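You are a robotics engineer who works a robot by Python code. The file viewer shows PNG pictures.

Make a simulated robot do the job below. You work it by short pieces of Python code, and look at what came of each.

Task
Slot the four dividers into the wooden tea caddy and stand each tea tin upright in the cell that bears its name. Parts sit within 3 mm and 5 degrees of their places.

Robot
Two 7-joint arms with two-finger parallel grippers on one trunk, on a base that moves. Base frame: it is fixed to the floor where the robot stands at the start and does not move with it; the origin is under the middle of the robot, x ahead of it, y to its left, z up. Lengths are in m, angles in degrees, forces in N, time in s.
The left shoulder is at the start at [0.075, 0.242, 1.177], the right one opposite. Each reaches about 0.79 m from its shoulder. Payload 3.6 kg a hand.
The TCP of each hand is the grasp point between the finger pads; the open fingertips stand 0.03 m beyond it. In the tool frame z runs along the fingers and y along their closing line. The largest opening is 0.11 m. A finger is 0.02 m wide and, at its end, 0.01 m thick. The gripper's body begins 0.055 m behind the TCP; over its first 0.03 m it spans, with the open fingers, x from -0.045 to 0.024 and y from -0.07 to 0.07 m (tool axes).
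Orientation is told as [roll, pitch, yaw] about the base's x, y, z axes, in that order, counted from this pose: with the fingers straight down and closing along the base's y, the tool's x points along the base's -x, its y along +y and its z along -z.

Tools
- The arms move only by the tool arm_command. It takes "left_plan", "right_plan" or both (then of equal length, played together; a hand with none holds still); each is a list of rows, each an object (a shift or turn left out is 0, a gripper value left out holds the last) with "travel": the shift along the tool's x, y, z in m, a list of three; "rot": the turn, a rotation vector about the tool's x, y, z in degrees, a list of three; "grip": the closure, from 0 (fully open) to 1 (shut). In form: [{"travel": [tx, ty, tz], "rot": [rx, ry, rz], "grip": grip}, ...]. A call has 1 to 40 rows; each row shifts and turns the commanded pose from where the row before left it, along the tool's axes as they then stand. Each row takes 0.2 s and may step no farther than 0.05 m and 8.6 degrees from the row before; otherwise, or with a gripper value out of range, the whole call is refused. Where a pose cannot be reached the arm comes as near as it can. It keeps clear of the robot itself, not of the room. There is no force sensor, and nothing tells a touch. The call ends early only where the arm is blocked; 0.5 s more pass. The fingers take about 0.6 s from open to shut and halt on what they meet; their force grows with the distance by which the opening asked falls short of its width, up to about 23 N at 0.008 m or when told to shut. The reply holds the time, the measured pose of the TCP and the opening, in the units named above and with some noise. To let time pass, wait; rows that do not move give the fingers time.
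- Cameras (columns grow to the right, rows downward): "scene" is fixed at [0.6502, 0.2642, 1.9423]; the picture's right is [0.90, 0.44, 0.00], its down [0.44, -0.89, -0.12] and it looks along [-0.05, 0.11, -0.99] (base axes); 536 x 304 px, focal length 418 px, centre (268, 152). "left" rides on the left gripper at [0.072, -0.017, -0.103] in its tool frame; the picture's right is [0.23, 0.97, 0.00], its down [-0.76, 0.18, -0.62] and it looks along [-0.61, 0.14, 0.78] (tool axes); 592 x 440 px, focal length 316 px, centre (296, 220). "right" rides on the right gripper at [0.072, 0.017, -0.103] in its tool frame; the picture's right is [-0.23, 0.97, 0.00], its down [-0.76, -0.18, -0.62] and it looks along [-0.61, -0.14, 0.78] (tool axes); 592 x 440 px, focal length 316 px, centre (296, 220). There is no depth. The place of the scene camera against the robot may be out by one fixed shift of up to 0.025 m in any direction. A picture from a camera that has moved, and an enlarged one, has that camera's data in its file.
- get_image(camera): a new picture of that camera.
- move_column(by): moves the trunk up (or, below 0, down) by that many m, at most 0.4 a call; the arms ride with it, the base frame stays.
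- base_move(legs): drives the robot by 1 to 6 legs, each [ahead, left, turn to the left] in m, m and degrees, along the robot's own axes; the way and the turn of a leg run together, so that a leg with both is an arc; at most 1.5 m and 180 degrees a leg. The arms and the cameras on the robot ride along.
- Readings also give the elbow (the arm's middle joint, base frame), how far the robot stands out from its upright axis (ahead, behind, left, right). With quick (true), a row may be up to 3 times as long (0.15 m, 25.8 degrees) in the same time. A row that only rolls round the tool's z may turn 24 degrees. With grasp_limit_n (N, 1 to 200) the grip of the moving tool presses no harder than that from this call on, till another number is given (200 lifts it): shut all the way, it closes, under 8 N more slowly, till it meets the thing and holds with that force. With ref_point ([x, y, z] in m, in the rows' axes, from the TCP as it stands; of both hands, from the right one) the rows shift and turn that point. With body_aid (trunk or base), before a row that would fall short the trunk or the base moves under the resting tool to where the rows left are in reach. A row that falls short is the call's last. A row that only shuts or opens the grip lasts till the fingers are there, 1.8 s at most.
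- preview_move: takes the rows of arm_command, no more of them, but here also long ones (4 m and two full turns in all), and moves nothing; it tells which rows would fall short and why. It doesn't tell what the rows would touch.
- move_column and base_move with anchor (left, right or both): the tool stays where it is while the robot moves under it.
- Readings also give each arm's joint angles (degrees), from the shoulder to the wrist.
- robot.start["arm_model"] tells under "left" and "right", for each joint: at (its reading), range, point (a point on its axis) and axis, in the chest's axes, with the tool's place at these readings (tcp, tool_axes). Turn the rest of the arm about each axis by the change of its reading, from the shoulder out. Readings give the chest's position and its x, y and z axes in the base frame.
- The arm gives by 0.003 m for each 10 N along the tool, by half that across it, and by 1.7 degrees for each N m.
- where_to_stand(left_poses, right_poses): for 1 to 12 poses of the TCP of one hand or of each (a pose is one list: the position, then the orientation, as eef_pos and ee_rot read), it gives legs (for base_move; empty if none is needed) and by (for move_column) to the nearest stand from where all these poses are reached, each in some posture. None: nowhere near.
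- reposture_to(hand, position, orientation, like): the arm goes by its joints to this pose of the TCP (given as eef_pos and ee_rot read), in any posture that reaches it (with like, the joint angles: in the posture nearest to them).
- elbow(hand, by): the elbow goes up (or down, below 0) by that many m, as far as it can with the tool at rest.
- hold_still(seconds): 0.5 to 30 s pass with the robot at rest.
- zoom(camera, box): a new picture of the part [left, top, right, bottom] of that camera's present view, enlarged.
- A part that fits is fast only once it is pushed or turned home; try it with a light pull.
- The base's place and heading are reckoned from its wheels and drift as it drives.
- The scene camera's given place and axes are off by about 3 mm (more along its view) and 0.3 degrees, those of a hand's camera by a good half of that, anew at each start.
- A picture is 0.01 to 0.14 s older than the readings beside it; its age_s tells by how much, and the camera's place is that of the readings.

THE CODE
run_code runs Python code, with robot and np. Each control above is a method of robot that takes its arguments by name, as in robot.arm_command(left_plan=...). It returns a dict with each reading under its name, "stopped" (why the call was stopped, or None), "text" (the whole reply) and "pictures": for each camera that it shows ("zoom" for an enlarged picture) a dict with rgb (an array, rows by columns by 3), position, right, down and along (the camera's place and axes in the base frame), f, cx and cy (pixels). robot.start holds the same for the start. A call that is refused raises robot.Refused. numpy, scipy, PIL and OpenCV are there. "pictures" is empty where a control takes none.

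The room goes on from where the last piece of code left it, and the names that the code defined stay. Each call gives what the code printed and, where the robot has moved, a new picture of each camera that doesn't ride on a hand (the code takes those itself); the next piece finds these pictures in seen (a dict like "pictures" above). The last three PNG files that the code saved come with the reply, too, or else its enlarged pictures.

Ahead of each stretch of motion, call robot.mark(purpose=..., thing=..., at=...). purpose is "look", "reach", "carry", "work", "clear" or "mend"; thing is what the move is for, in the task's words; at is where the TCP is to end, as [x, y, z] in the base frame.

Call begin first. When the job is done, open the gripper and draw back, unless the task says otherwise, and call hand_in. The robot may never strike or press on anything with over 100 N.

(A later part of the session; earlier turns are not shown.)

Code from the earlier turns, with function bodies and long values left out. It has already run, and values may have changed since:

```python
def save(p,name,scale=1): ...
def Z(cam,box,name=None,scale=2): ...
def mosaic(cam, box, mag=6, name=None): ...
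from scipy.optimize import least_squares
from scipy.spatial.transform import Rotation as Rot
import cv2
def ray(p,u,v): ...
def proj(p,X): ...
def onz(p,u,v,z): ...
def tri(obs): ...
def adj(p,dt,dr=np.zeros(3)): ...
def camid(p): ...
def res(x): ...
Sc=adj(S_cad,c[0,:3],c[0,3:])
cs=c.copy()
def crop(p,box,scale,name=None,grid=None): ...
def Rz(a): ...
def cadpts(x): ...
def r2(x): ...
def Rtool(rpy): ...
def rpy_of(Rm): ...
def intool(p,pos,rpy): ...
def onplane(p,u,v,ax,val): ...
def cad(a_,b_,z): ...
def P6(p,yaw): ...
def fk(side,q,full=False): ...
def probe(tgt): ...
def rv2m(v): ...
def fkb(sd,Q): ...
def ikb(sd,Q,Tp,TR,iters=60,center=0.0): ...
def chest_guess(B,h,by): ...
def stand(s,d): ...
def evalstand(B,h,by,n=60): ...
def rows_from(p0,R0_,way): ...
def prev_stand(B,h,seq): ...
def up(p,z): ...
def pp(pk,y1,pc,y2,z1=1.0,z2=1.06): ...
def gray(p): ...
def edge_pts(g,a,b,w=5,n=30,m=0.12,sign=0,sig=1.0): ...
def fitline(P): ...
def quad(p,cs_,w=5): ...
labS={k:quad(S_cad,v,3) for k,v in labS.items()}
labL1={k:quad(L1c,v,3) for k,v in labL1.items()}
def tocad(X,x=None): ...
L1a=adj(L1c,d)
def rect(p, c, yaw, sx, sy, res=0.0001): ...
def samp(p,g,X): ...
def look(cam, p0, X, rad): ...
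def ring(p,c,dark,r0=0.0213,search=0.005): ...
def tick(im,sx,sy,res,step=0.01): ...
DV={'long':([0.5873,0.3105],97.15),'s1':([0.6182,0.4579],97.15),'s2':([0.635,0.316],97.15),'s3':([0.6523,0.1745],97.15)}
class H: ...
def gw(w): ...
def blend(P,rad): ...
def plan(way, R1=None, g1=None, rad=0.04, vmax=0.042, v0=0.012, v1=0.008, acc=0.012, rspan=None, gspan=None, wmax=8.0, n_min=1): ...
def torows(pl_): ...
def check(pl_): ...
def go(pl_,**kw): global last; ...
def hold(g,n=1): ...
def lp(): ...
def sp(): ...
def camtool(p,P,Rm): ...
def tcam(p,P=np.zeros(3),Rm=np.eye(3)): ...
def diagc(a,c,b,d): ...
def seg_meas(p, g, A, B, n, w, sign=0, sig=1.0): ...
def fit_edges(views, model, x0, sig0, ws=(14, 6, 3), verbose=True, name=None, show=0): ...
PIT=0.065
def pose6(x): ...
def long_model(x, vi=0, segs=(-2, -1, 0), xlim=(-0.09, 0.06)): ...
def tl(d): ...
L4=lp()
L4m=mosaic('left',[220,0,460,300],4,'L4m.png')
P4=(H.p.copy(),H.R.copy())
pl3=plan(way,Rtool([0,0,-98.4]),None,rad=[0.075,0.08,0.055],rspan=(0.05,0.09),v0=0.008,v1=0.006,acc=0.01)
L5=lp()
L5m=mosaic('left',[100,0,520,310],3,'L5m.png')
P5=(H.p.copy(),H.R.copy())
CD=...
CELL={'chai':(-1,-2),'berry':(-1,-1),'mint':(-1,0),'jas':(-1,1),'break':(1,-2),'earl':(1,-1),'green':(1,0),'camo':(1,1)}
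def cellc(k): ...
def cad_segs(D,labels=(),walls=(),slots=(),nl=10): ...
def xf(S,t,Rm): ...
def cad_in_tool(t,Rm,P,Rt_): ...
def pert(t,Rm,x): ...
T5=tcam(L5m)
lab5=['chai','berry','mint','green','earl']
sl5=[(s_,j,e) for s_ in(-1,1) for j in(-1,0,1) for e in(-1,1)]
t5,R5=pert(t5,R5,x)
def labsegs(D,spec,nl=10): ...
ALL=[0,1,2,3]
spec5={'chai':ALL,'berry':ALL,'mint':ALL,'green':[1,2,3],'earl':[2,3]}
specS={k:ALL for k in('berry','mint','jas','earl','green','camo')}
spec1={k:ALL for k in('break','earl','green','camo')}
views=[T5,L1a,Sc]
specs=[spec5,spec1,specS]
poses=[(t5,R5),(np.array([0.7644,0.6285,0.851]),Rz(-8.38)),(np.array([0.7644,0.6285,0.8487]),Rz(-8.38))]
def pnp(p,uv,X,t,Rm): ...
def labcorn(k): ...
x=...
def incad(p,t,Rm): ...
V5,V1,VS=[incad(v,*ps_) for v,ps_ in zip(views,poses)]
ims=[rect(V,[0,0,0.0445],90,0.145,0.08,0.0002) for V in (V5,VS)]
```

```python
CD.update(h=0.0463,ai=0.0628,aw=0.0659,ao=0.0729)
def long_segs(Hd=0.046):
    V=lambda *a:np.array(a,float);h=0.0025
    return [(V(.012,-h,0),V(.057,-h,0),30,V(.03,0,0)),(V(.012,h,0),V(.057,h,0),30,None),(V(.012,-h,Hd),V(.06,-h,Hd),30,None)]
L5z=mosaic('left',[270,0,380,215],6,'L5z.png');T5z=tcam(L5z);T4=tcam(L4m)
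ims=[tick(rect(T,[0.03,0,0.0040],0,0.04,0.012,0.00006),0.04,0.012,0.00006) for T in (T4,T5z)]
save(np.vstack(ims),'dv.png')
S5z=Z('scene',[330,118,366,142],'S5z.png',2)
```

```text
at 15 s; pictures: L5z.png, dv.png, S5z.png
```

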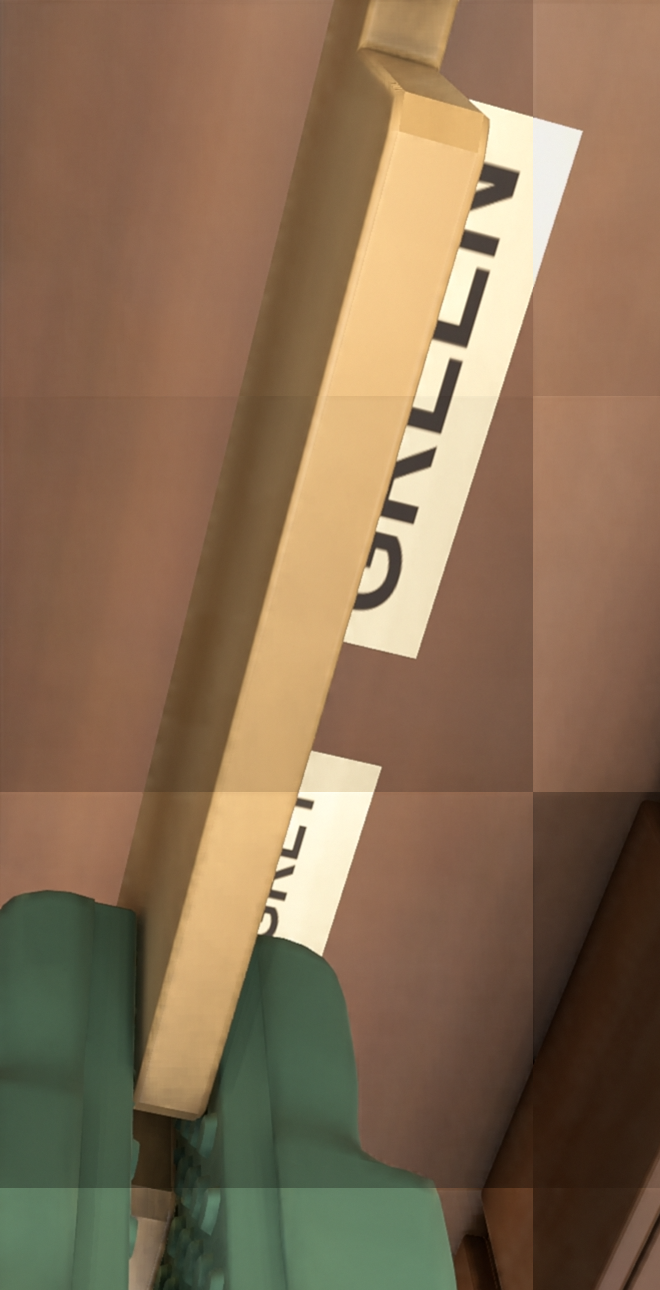

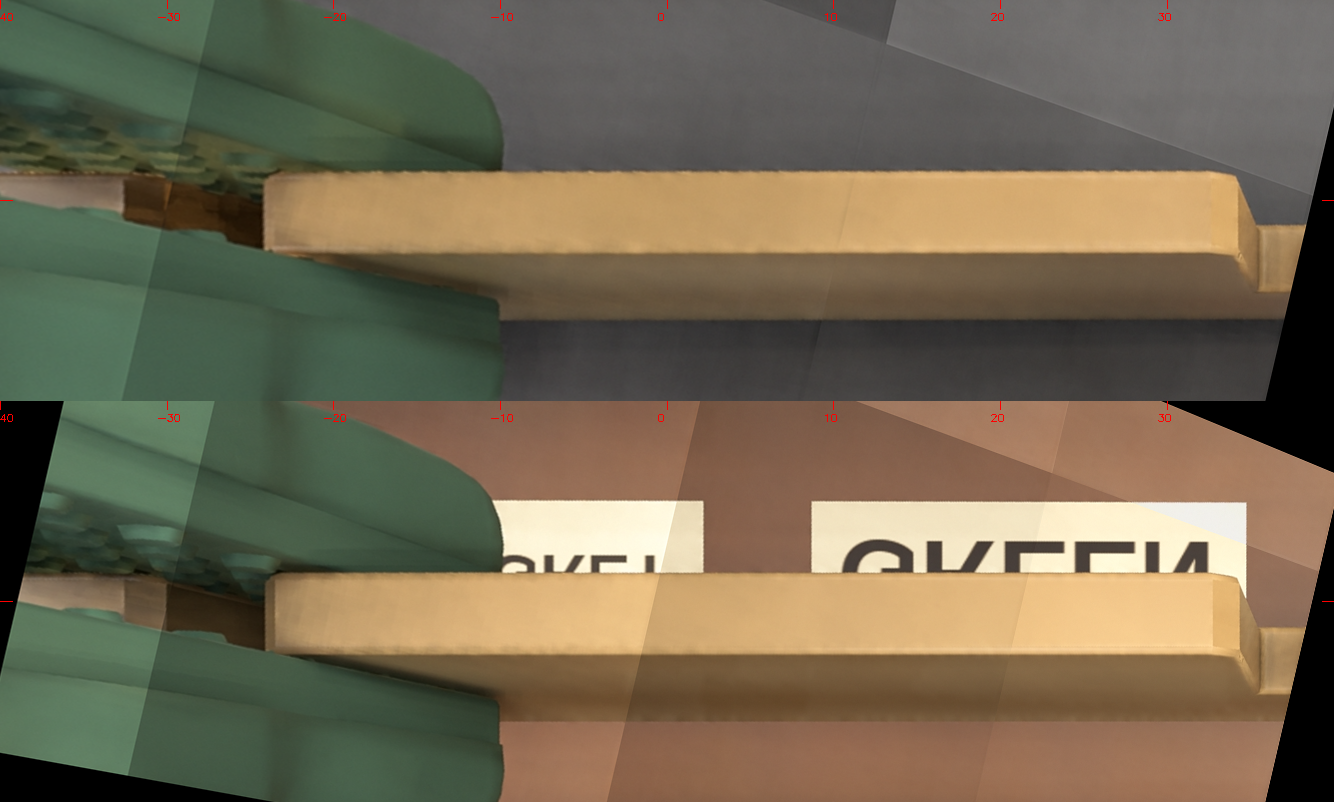

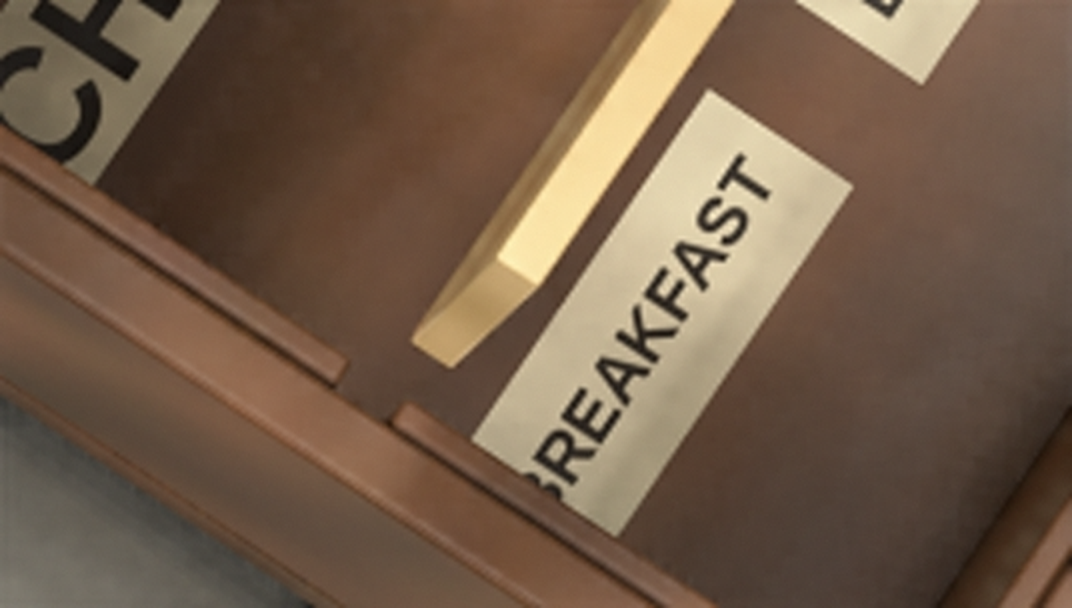

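```python
def scad(p): return incad(adj(p,cs[0,:3],cs[0,3:]),*poses[2])
q=scad(S5z)
for uv,z in [((411,342),0.0613),((452,368),0.0613),((497,256),0.1073),((538,283),0.1073),((348,362),0.0463),((403,402),0.0463),((336,385),0.0463),((391,421),0.0463)]:
    print(onz(q,uv[0]/2,uv[1]/2,z)*1000)
print(camtool(L4,*P4)[0],camtool(L5,*P5)[0])
```

```text
[  -0.4238 -126.4964   61.3   ]
[   4.2871 -126.3708   61.3   ]
[  -0.5441 -126.4944  107.3   ]
[   4.0102 -126.4572  107.3   ]
[  -3.7215 -128.0187   46.3   ]
[   2.9736 -128.2751   46.3   ]
[  -3.4262 -130.6234   46.3   ]
[   3.0459 -130.5433   46.3   ]
[ 0.0744 -0.0158 -0.1027] [ 0.0738 -0.0152 -0.1054]
at 15 s; pictures: none, as the robot has not moved
```

```python
def fine(d,rot=(0,0,0),g=None,vmax=0.012,n_min=2,**kw):
    return plan([tl(d)],H.R@rv2m(np.radians(rot)),g,vmax=vmax,v0=0.005,v1=0.004,acc=0.005,n_min=n_min,**kw)
r=go(fine([-0.0034,-0.00235,0.011],(0,0,-0.1)))
def cadpose(spec,t,Rm,box=[100,0,520,310],ws=(20,10,4,2.5),name=None):
    m=mosaic('left',box,3,name);T=tcam(m)
    x=fit_edges([T],lambda x,vi:xf(labsegs(CD,spec),*pert(t,Rm,x)),np.zeros(6),[.005,.005,.005,.5,.5,.5],ws=ws)
    return T,pert(t,Rm,x)
def predict(tR,P0,P1):
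    # pose of a fixed thing in the tool frame after the tool went from P0 to P1
    return P1[1].T@(P0[0]+P0[1]@tR[0]-P1[0]),P1[1].T@P0[1]@tR[1]
P6_=(H.p.copy(),H.R.copy())
T6,c6=cadpose(spec5,*predict(poses[0],P5,P6_),name='L6.png')
LB=[np.array([0.0024+s_*0.1298,-0.00055-s_*0.00014,0.0493]) for s_ in(-1,0,1)]
for X in LB: print('divider bottom in caddy (a,b,z)',(c6[1].T@(X-c6[0])*1000).round(2))
S6z=Z('scene',[330,118,366,142],'S6z.png',2)
```

```text
rows 2 t=15.3 pos [0.7618, 0.6228, 0.9539] rot [-0.1, -0.1, -98.5] err(mm) [0.6 0.  1.9] erot [-0.08  0.11 -0.2 ] w 0.0044 stopped None
   q [63.9, 118.7, -87.8, 76.9, 136.6, -78.8, -41.3] elbow [0.5244, 0.7548, 1.2477] chest [0.0147, 0.5973, 1.179]
n 222 inl 222 med 0.07
divider bottom in caddy (a,b,z) [  -0.7  -129.17   50.63]
divider bottom in caddy (a,b,z) [-0.49  0.63 50.63]
divider bottom in caddy (a,b,z) [ -0.28 130.43  50.64]
at 15 s; pictures: scene, L6.png, S6z.png
```

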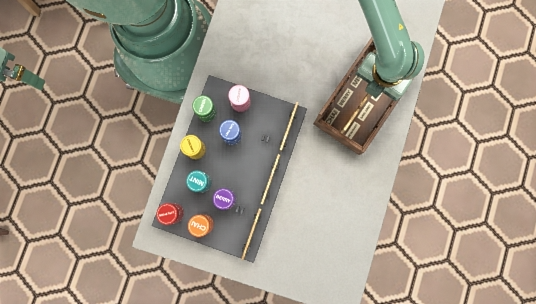

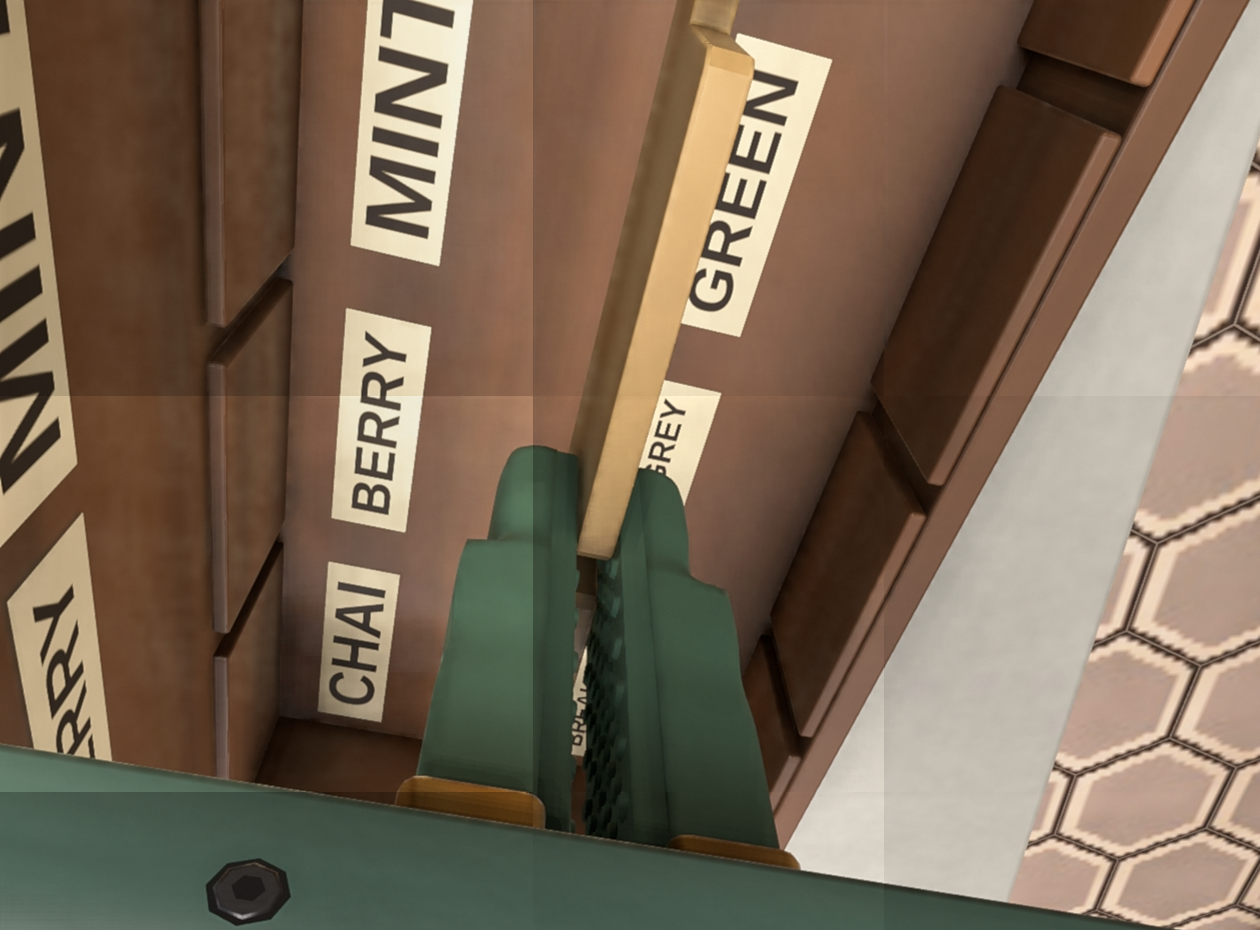

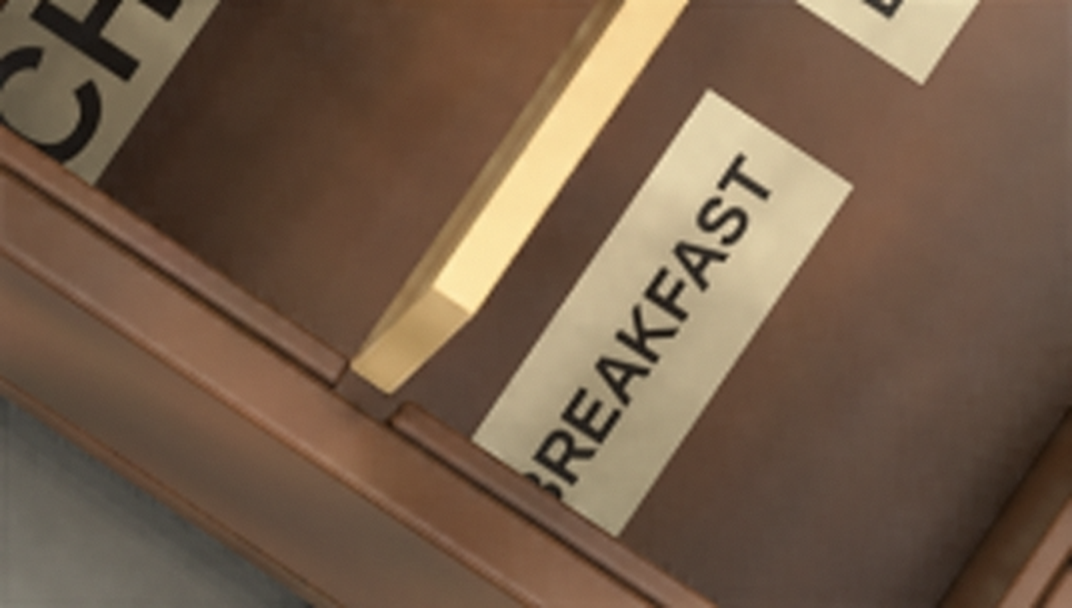

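```python
pl_=fine([-0.00055,0.00045,0.0105],(0,0,-0.08),vmax=0.006,n_min=3)
# take out the sideways trim in the first row, then straight down
pl_=[(p+H.R@np.array([-0.00055,0.00045,0])*(1-((p-H.p)@H.R[:,2])/0.0105),pl_[-1][1],g) for p,R_,g in pl_]
r=go(pl_)
P7=(H.p.copy(),H.R.copy())
T7,c7=cadpose(spec5,*predict(c6,P6_,P7),name='L7.png')
for X in LB: print('divider bottom in caddy (a,b,z)',(c7[1].T@(X-c7[0])*1000).round(2))
S7z=Z('scene',[330,118,366,142],'S7z.png',2)
```

```text
rows 3 t=16.1 pos [0.761, 0.6215, 0.9415] rot [-0.1, -0.1, -98.4] err(mm) [-0.5 -0.7  0. ] erot [-0.08  0.11 -0.18] w 0.0044 stopped None
   q [64.3, 117.7, -89.5, 76.5, 136.0, -76.9, -41.8] elbow [0.5276, 0.7542, 1.2434] chest [0.0148, 0.5973, 1.179]
n 223 inl 223 med 0.09
divider bottom in caddy (a,b,z) [   0.09 -130.36   39.04]
divider bottom in caddy (a,b,z) [ 0.22 -0.56 39.12]
divider bottom in caddy (a,b,z) [  0.34 129.24  39.21]
at 16 s; pictures: scene, L7.png, S7z.png
```

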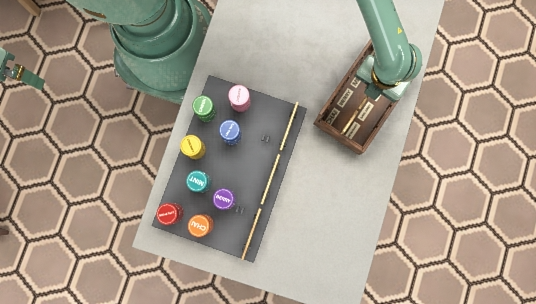

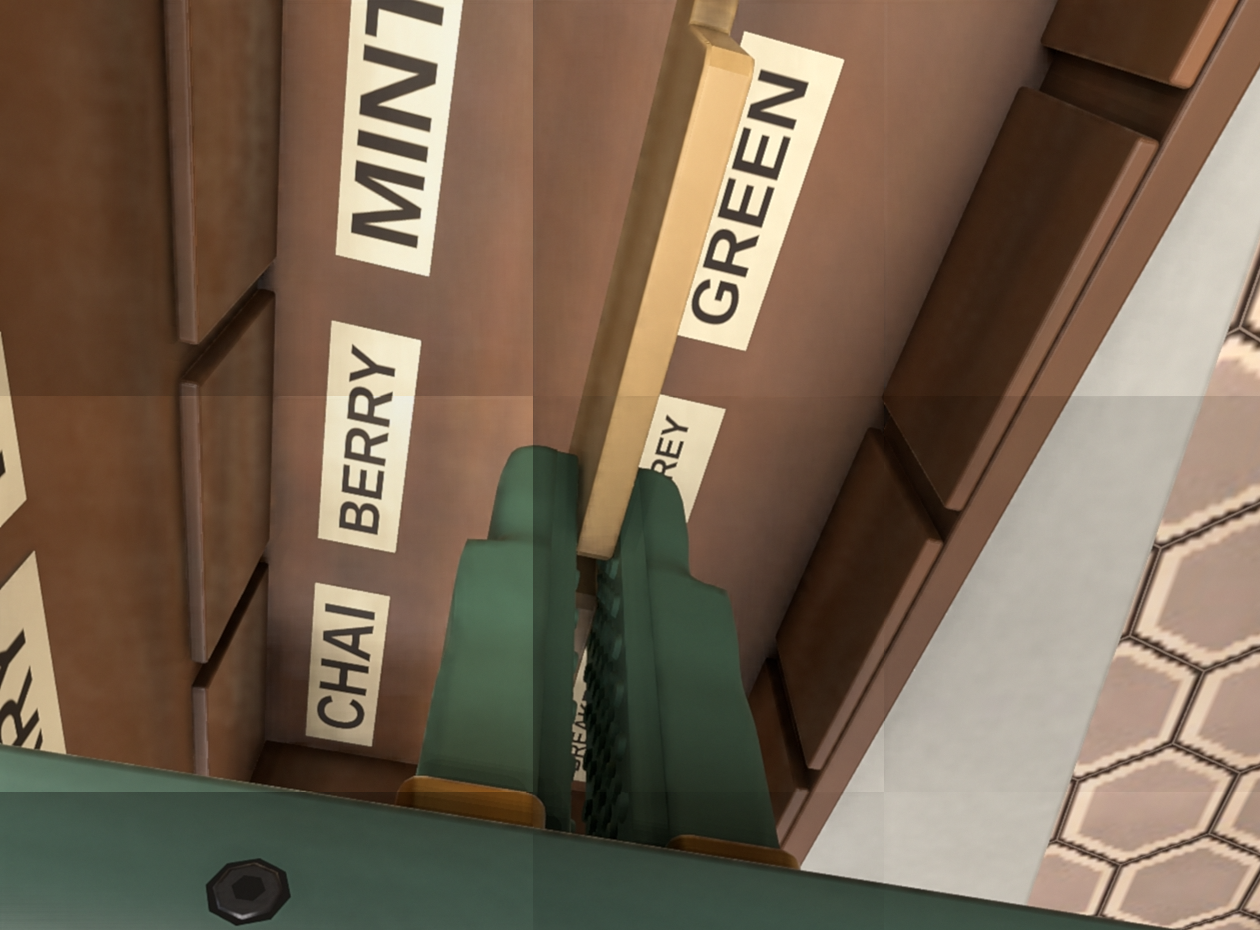

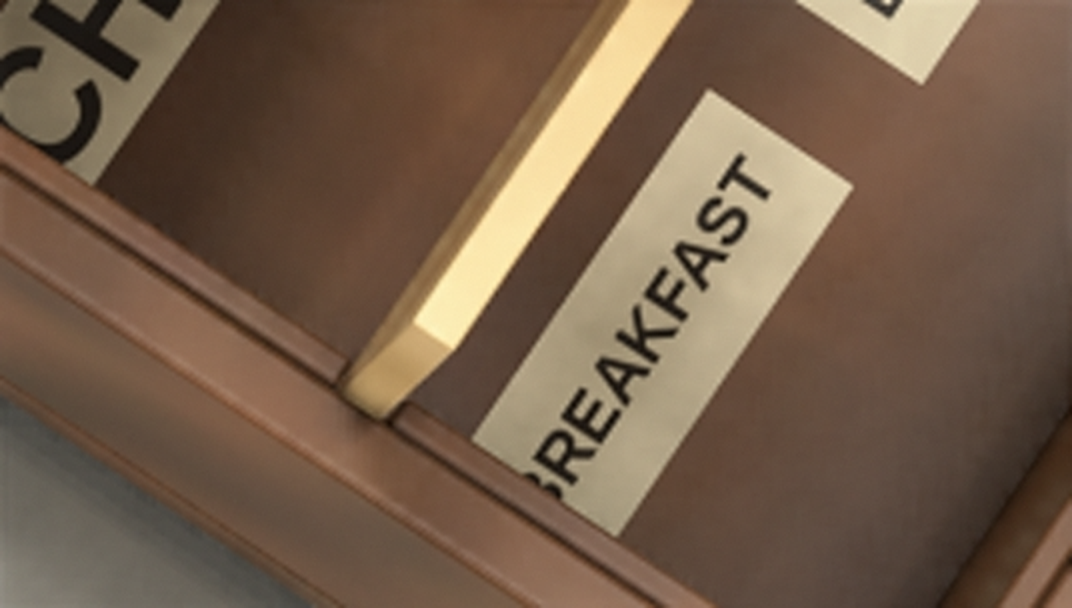

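```python
r=go(fine([0.0004,-0.0001,0.0406],vmax=0.012))
P8=(H.p.copy(),H.R.copy())
spec8={'chai':ALL,'berry':ALL,'mint':ALL,'green':[2,3],'earl':[2,3]}
T8,c8=cadpose(spec8,*predict(c7,P7,P8),name='L8.png',box=[60,0,560,310])
for X in LB: print('divider bottom in caddy (a,b,z)',(c8[1].T@(X-c8[0])*1000).round(2))
S8z=Z('scene',[330,118,366,142],'S8z.png',2)
```

```text
rows 5 t=17.5 pos [0.7622, 0.6239, 0.903] rot [-0.1, 0.0, -98.5] err(mm) [0.7 1.3 2.1] erot [ 0.01  0.1  -0.28] w 0.0044 stopped None
   q [66.3, 114.4, -96.6, 74.5, 134.9, -70.3, -45.2] elbow [0.5366, 0.7433, 1.2304] chest [0.0144, 0.5971, 1.179]
n 186 inl 186 med 0.08
divider bottom in caddy (a,b,z) [   0.39 -128.73   -0.26]
divider bottom in caddy (a,b,z) [ 0.55  1.07 -0.05]
divider bottom in caddy (a,b,z) [  0.7  130.87   0.15]
at 18 s; pictures: scene, L8.png, S8z.png
```

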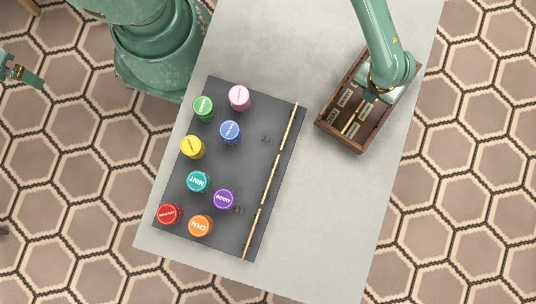

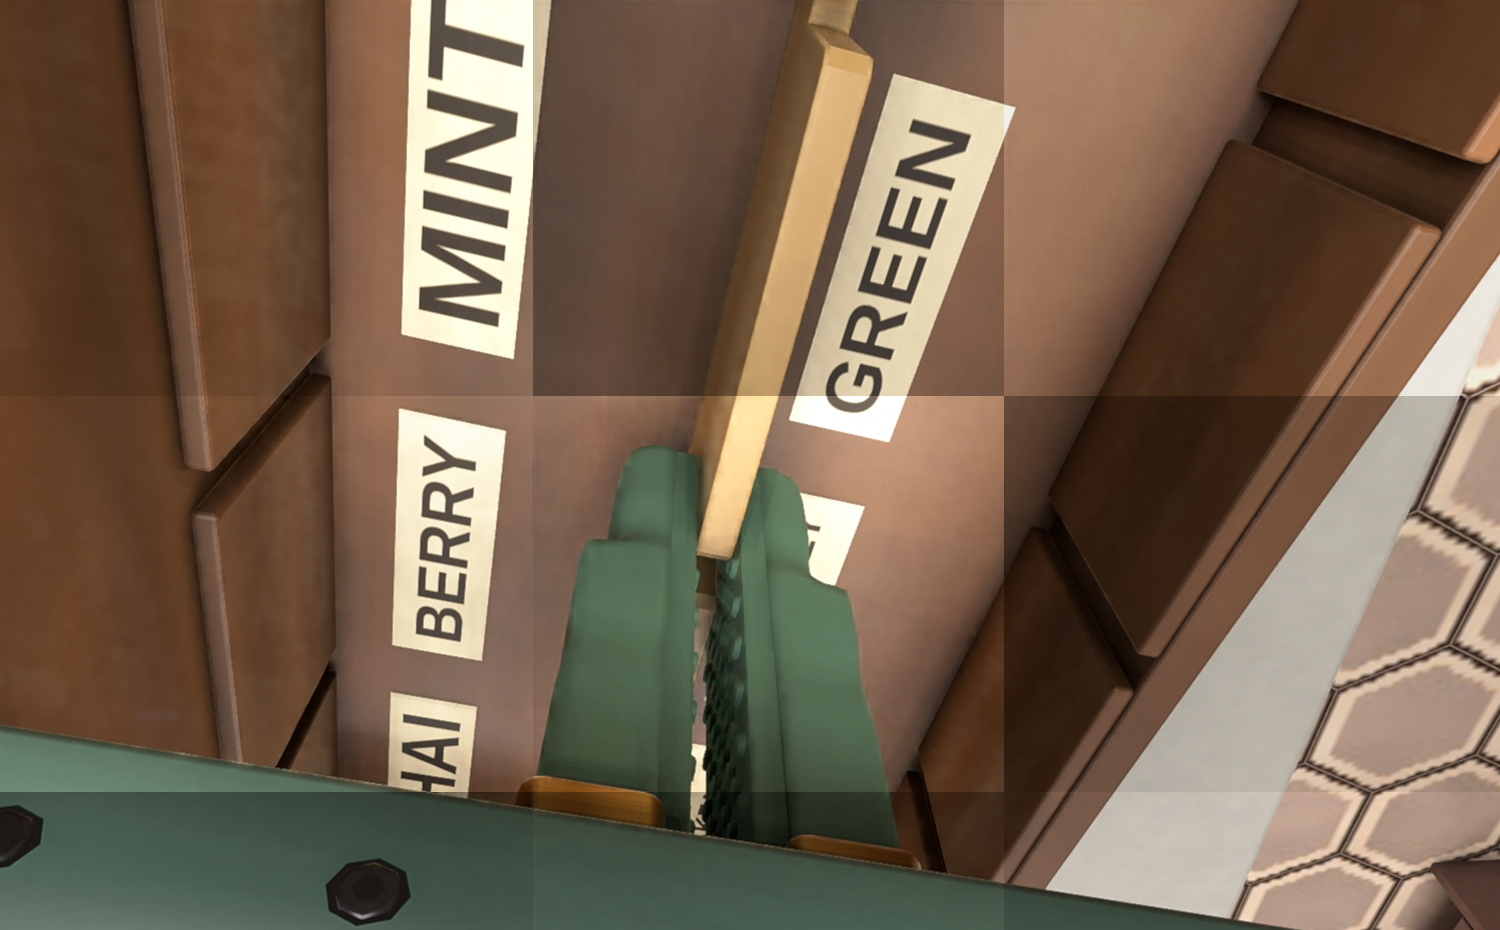

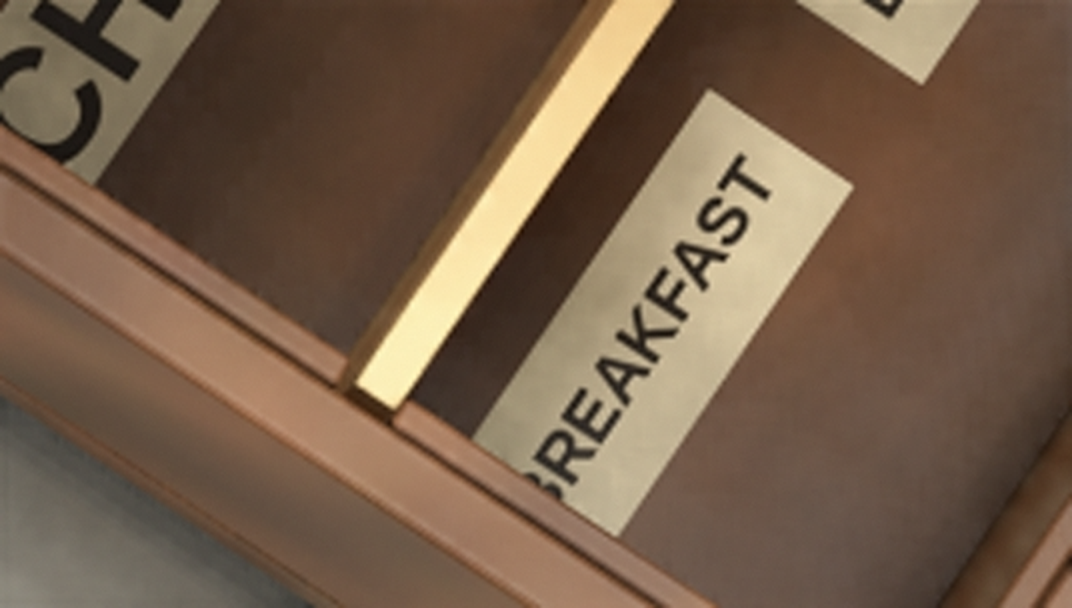

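```python
r=go(fine([-0.001,-0.0004,-0.0011],n_min=1))
P9=(H.p.copy(),H.R.copy())
T9,c9=cadpose(spec8,*predict(c8,P8,P9),box=[60,0,560,310])
for X in LB: print('divider bottom in caddy (a,b,z)',(c9[1].T@(X-c9[0])*1000).round(2))
T9z=tcam(mosaic('left',[270,0,380,215],6))
save(np.vstack([tick(rect(T,[0.03,0,0.0040],0,0.04,0.012,0.00006),0.04,0.012,0.00006) for T in (T5z,T9z)]),'dv.png')
```

```text
rows 1 t=18.0 pos [0.7621, 0.6234, 0.9029] rot [-0.1, 0.0, -98.4] err(mm) [1.1 1.8 0.9] erot [ 0.01  0.1  -0.18] w 0.0044 stopped None
   q [66.2, 114.3, -96.4, 74.6, 134.8, -70.3, -44.9] elbow [0.5366, 0.7433, 1.2304] chest [0.0146, 0.5975, 1.1791]
n 187 inl 187 med 0.09
divider bottom in caddy (a,b,z) [   0.35 -129.28   -0.26]
divider bottom in caddy (a,b,z) [ 0.43  0.52 -0.06]
divider bottom in caddy (a,b,z) [  0.51 130.32   0.14]
at 18 s; pictures: scene, dv.png
```

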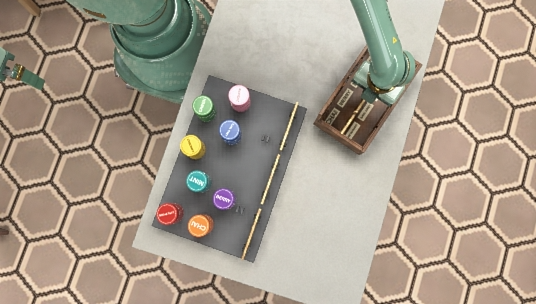

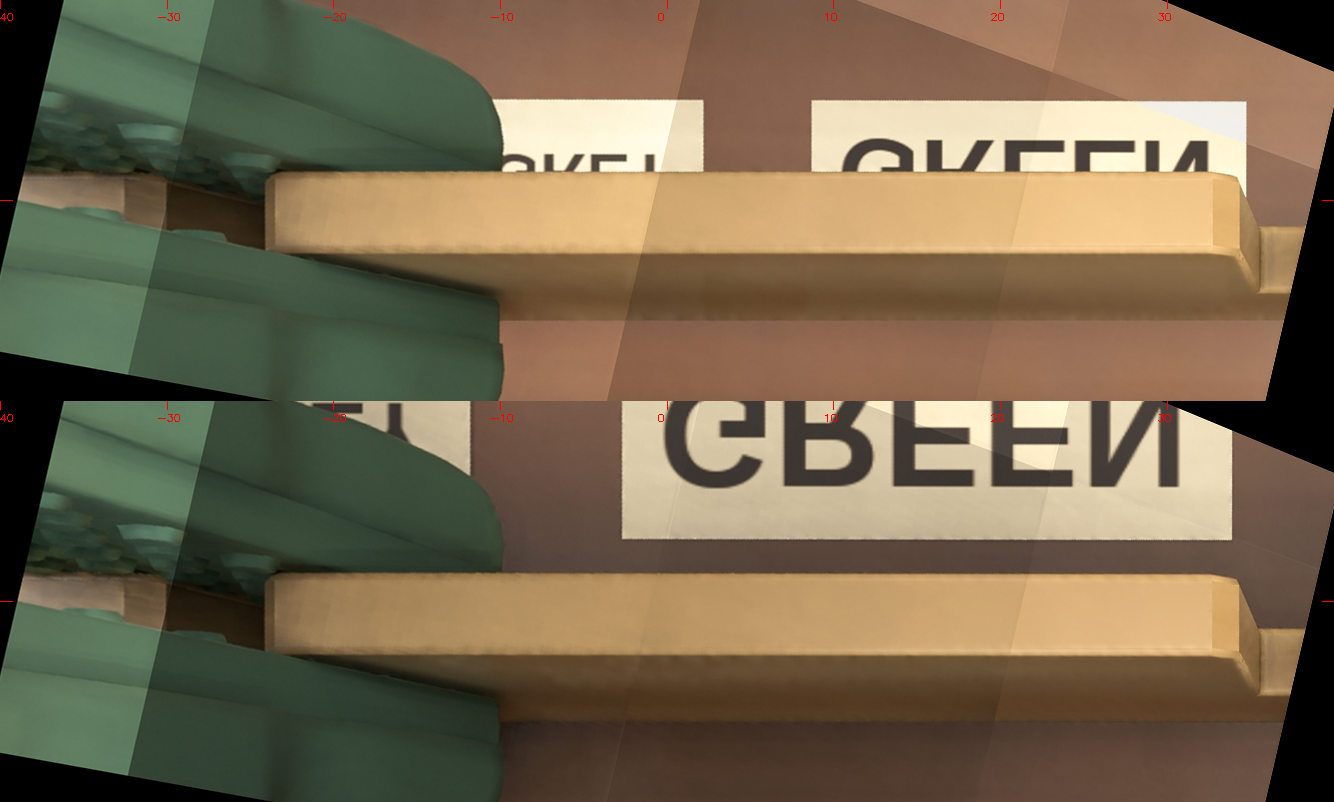

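```python
NAD=np.array([0.655,0.258])
def s2c(xy): return NAD+0.991*(np.array(xy[:2])-NAD)+[-0.0026,-0.001]
ud=Rz(97.15)[:2,0]
SD={'s1':s2c(np.array(DV['s1'][0])+0.0013*ud),'s2':s2c(np.array(DV['s2'][0])+0.0005*ud),'s3':s2c(np.array(DV['s3'][0])-0.0005*ud)}
CADW=(P9[0]+P9[1]@c9[0],P9[1]@c9[1]);print(CADW[0],np.degrees(Rot.from_matrix(CADW[1]).as_rotvec()))
def to_short(k):
    g=np.r_[SD[k]+0.018*ud,0.9003];pre=g+[0,0,0.04]
    robot.mark(purpose='clear',thing='divider',at=[float(H.p[0]),float(H.p[1]),1.0])
    return g,pre
g,pre=to_short('s1')
r=go(hold(gw(0.02)))
pl_=plan([up(H.p,1.04),up(pre,1.04),pre],Rtool([0,0,-82.9]),gw(0.04),rad=0.05,rspan=(0.09,0.05),gspan=(0.1,0.05),v0=0.012,v1=0.005)
for p,R_,g_ in pl_: print(((p-CADW[0])@CADW[1]).round(3),p[2].round(3))
robot.mark(purpose='reach',thing='first short divider',at=g.round(4).tolist())
r=go(pl_)
La1=mosaic('left',[200,0,460,310],4,'La1.png');Sa1=mosaic('scene',[305,15,430,162],6,'Sa1.png')
```

```text
[0.7603 0.6236 0.8528] [-0.1165 -0.3826 -8.1245]
rows 1 t=18.6 pos [0.7623, 0.6221, 0.9034] rot [-0.1, 0.0, -98.4] err(mm) [1.3 0.5 1.4] erot [ 0.01  0.1  -0.18] w 0.02 stopped None
   q [66.1, 114.2, -96.4, 74.5, 134.8, -70.3, -45.0] elbow [0.5357, 0.7452, 1.2265] chest [0.0147, 0.5973, 1.179]
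[ 0.001 -0.002  0.067] 0.92
[ 0.002 -0.002  0.097] 0.95
[ 0.002 -0.002  0.137] 0.99
[-0.006 -0.013  0.176] 1.029
[-0.03  -0.045  0.187] 1.04
[-0.055 -0.078  0.188] 1.04
[-0.08  -0.112  0.188] 1.04
[-0.105 -0.145  0.185] 1.037
[-0.122 -0.167  0.157] 1.009
[-0.123 -0.169  0.122] 0.974
[-0.123 -0.169  0.099] 0.951
[-0.124 -0.169  0.088] 0.94
rows 12 t=21.6 pos [0.6148, 0.4731, 0.9409] rot [0.2, 0.0, -83.0] err(mm) [ 1.3 -1.1  0.6] erot [ 0.02 -0.2  -0.1 ] w 0.0403 stopped None
   q [40.7, 116.8, -63.3, 111.4, 121.4, -66.4, 13.5] elbow [0.5364, 0.7093, 1.2818] chest [0.015, 0.5987, 1.1806]
at 22 s; pictures: scene, La1.png, Sa1.png
```

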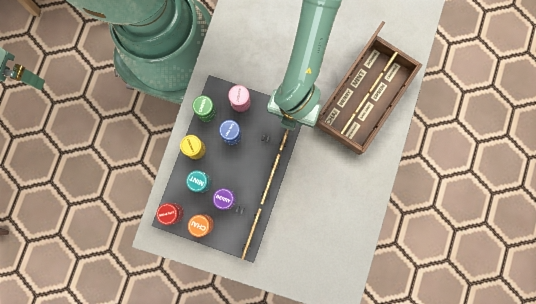

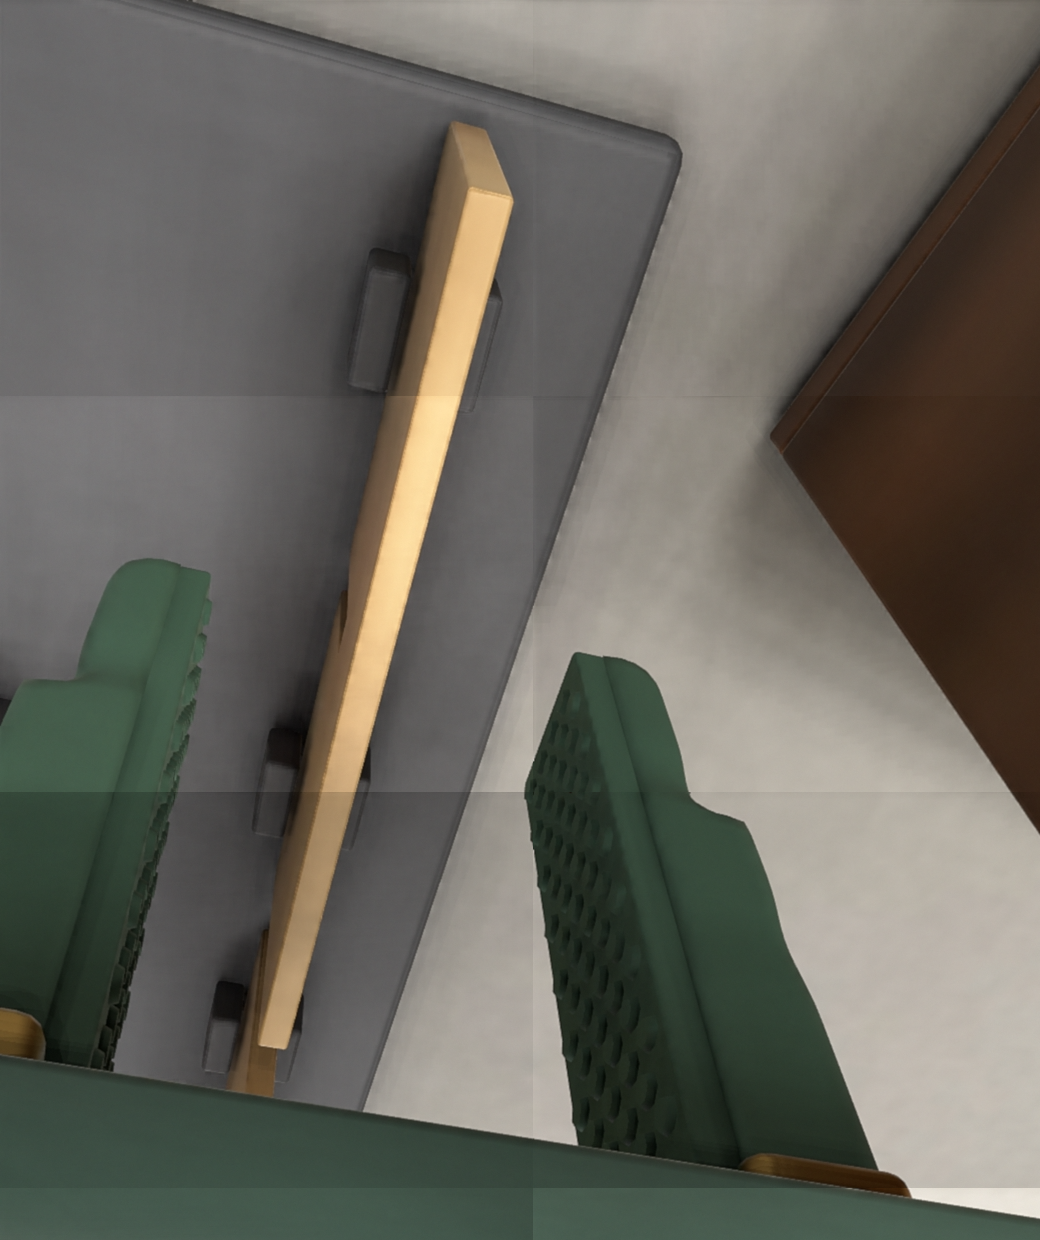

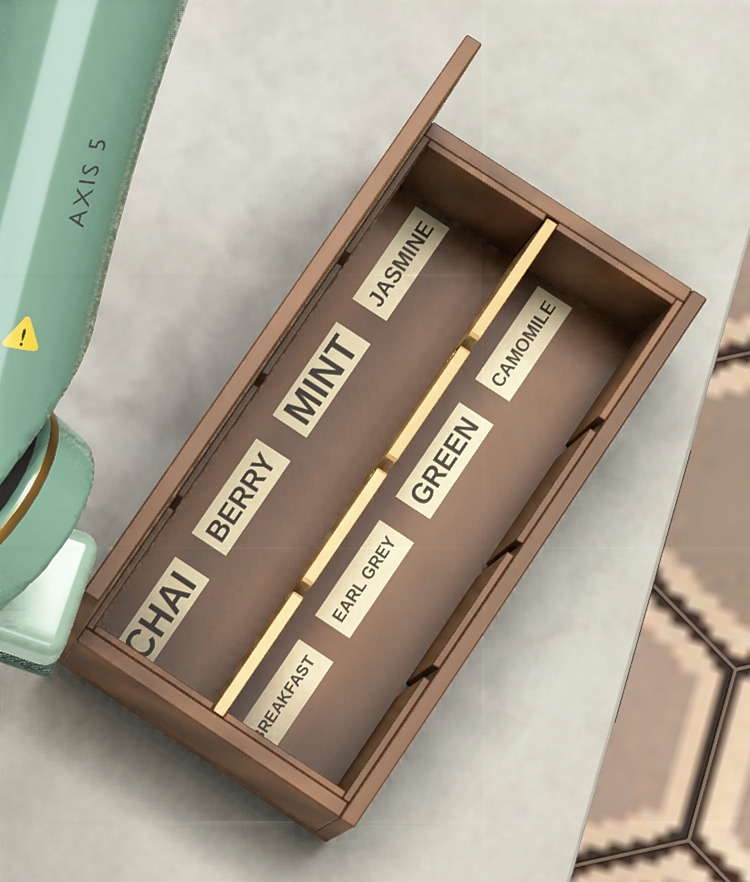

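```python
HL=0.0649;HD=0.046
def short_segs(top=(-0.06,0.06),ends=(1,-1),bottom=(0.01,0.06),endbot=True):
    V=lambda *a:np.array(a,float);h=0.0025
    S=[(V(top[0],-h,0),V(top[1],-h,0),40,V(0,0,0)),(V(top[0],h,0),V(top[1],h,0),40,V(0,0,0))]
    if -1 in ends: S.append((V(-HL,-h*.6,0),V(-HL,h*.6,0),12,V(0,0,0)))
    if 1 in ends: S.append((V(HL,-h*.6,0),V(HL,h*.6,0),12,V(0,0,0)))
    if endbot: S+=[(V(HL,-h*.6,HD),V(HL,h*.6,HD),12,V(0,0,0)),(V(HL,h,0.004),V(HL,h,HD-.004),16,V(HL,0,0.02))]
    if bottom: S.append((V(bottom[0],-h,HD),V(bottom[1],-h,HD),20,V(0,0,0)))
    return S
RCAM=Rot.from_rotvec(np.radians([-0.31,0.0,0])).as_matrix()
def fit_short(T,t0,name=None,sig=(.004,.004,.002,.15,.15,.5),ws=(30,12,5,3),R0_=None,**kw):
    R0_=RCAM if R0_ is None else R0_
    x=fit_edges([T],lambda x,vi:xf(short_segs(**kw),*pert(t0,R0_,x)),np.zeros(6),sig,ws=ws,name=name)
    t,Rm=pert(t0,R0_,x);print('divider in tool',(t*1000).round(2),np.degrees(Rot.from_matrix(Rm).as_rotvec()).round(2));return t,Rm
Ta1=tcam(La1)
d1=fit_short(Ta1,np.array([-0.018,-0.001,0.0433]),'fit.png')
print('board corner',onplane(Ta1,770,437,2,H.p[2]-0.8445))
q=scad(Sa1);save(tick(rect(q,[0,0,0.046],90,0.145,0.012,0.0002),0.145,0.012,0.0002),'dv.png')
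```

```text
n 150 inl 118 med 0.44
divider in tool [-15.74   0.01  43.69] [-0.17 -0.29 -0.08]
board corner [0.018  0.0582 0.0958]
at 22 s; pictures: fit.png, dv.png
```

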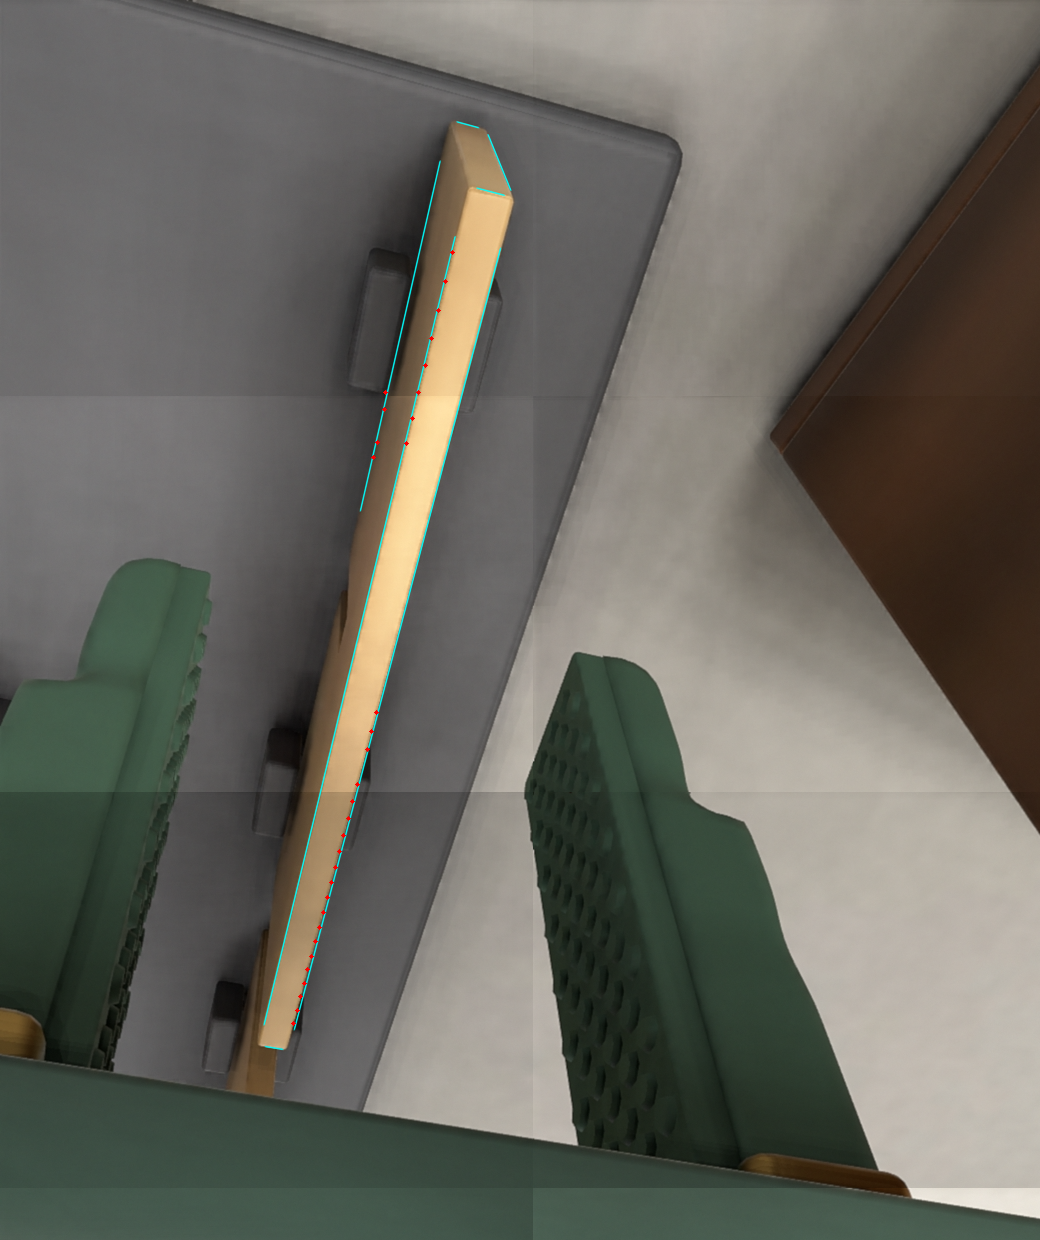

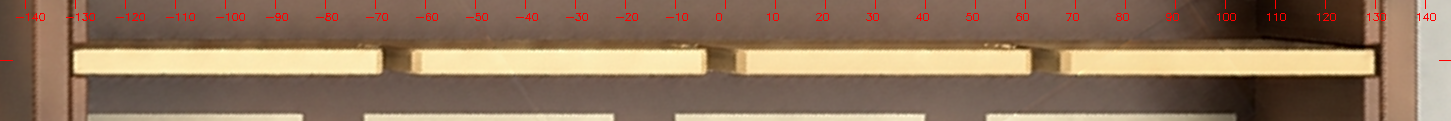

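```python
dd=d1[0]-np.array([0.0173,-0.0008,0.0033]);print(dd)
pl_=plan([tl([dd[0],dd[1],0.012]),tl(dd)],None,gw(0.016),rad=0.026,vmax=0.02,v0=0.008,v1=0.004,acc=0.008)
for p,R_,g_ in pl_: print((H.R.T@(p-H.p)*1000).round(1))
pl_+=[(pl_[-1][0],pl_[-1][1],1.0)]
robot.mark(purpose='reach',thing='first short divider',at=tl(dd).round(4).tolist())
r=go(pl_)
Lb1=mosaic('left',[200,0,460,310],4,'Lb1.png');Tb1=tcam(Lb1)
```

```text
[-0.033   0.0008  0.0404]
[-8.7  0.2  3.2]
[-21.4   0.5  10.3]
[-30.6   0.7  23.2]
[-32.9   0.8  34.4]
[-33.    0.8  40.4]
rows 6 t=23.5 pos [0.6187, 0.4412, 0.9016] rot [0.1, 0.1, -82.8] err(mm) [ 0.3 -0.4  1.7] erot [ 0.11 -0.09  0.1 ] w 0.0038 stopped None
   q [36.8, 107.4, -59.7, 105.5, 116.7, -67.1, 17.5] elbow [0.5535, 0.6804, 1.2438] chest [0.0152, 0.5987, 1.1806]
at 24 s; pictures: scene, Lb1.png
```

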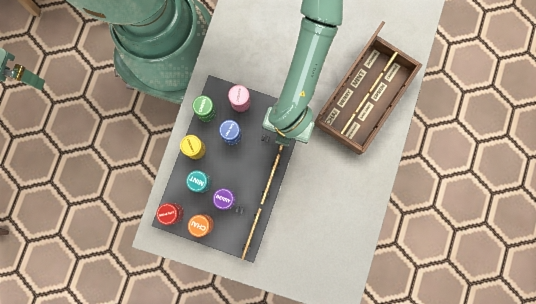

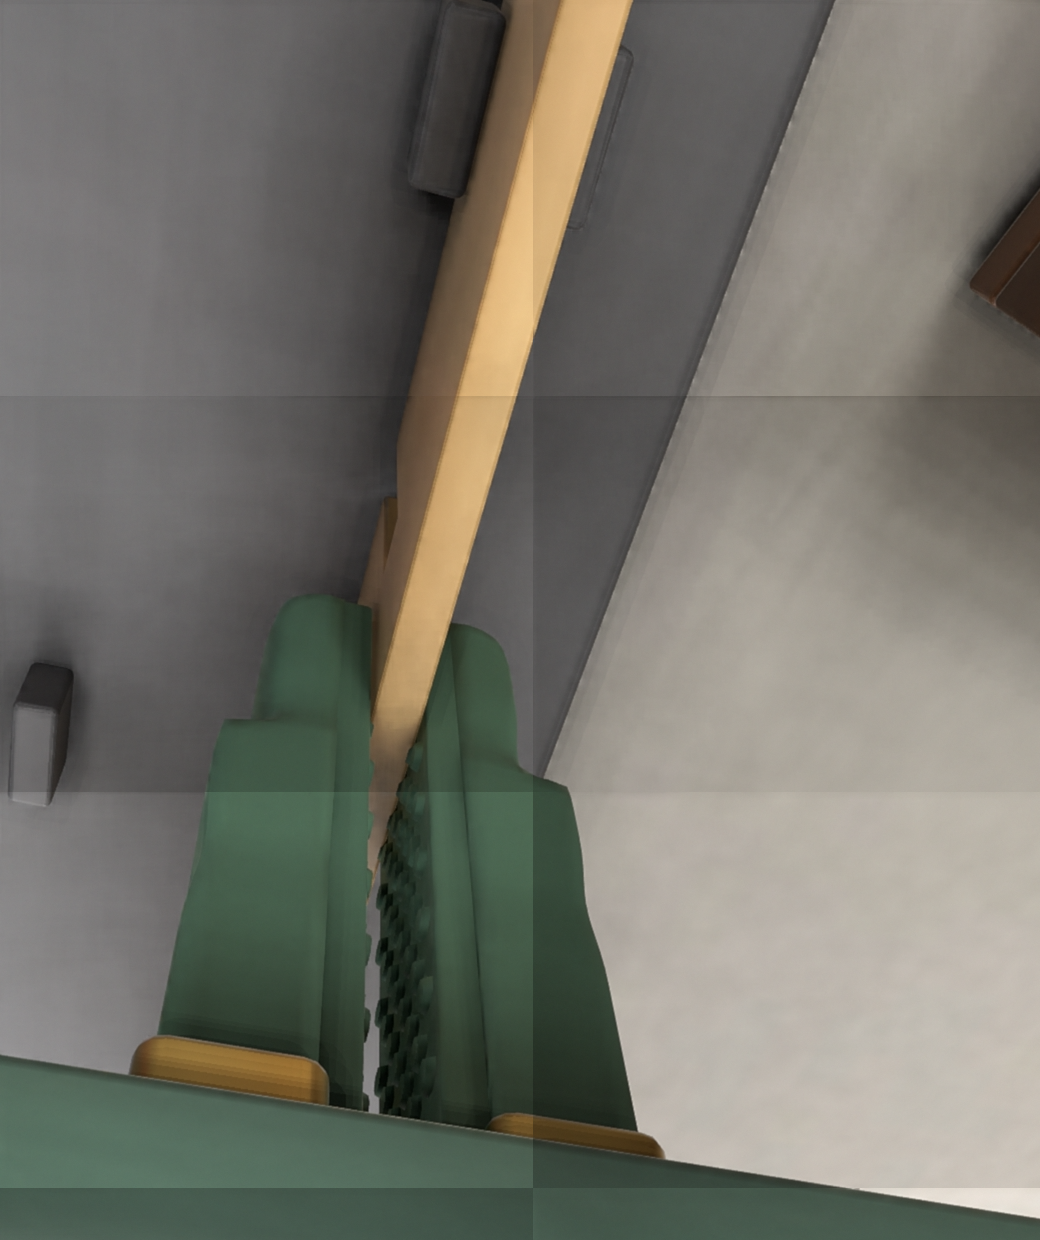

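```python
def side(p,t,Rm,yoff=-0.0025,xr=(-0.02,0.02),zr=(-0.003,0.052),res=0.0001):
    xs=np.arange(xr[0],xr[1],res);zs=np.arange(zr[0],zr[1],res);G=np.stack(np.meshgrid(xs,zs),-1)
    X=np.stack([G[...,0],np.full(G.shape[:2],yoff),G[...,1]],-1)@Rm.T+t;uv=proj(p,X).astype(np.float32)-.5
    im=cv2.remap(p['rgb'],uv[...,0],uv[...,1],cv2.INTER_CUBIC)
    return tick(np.clip(im.astype(float)*1.5,0,255).astype(np.uint8),(xr[1]-xr[0])/2,0,res,0.005)
Zb=tcam(Z('left',[262,95,330,165],'Zb.png',1.5))
# displacement from fixed features (caddy's foot corner) 
c_a=onplane(Ta1,770,437,2,0.0958);c_b=onplane(Tb1,970,286,2,0.0958-0.0404);print((c_b-c_a)*1000)
c_a=onplane(Ta1,783,449,2,0.0888);c_b=onplane(Tb1,994,303,2,0.0888-0.0404);print((c_b-c_a)*1000)
db=fit_short(Tb1,np.array([0.0173,-0.0008,0.0033]),'fit.png',sig=(.0001,.002,.0005,.15,.1,.5),ws=(10,5,3),top=(-0.008,0.045),ends=(),endbot=False,bottom=(0.008,0.03))
save(np.hstack([side(Ta1,*d1),side(Zb,*db)]),'dv.png',1.5)
```

```text
[ 32.6626   0.1726 -40.4   ]
[ 31.9566   0.3328 -40.4   ]
n 99 inl 99 med 0.16
divider in tool [17.3  -0.5   6.21] [-0.38 -0.04  0.03]
at 24 s; pictures: Zb.png, fit.png, dv.png
```

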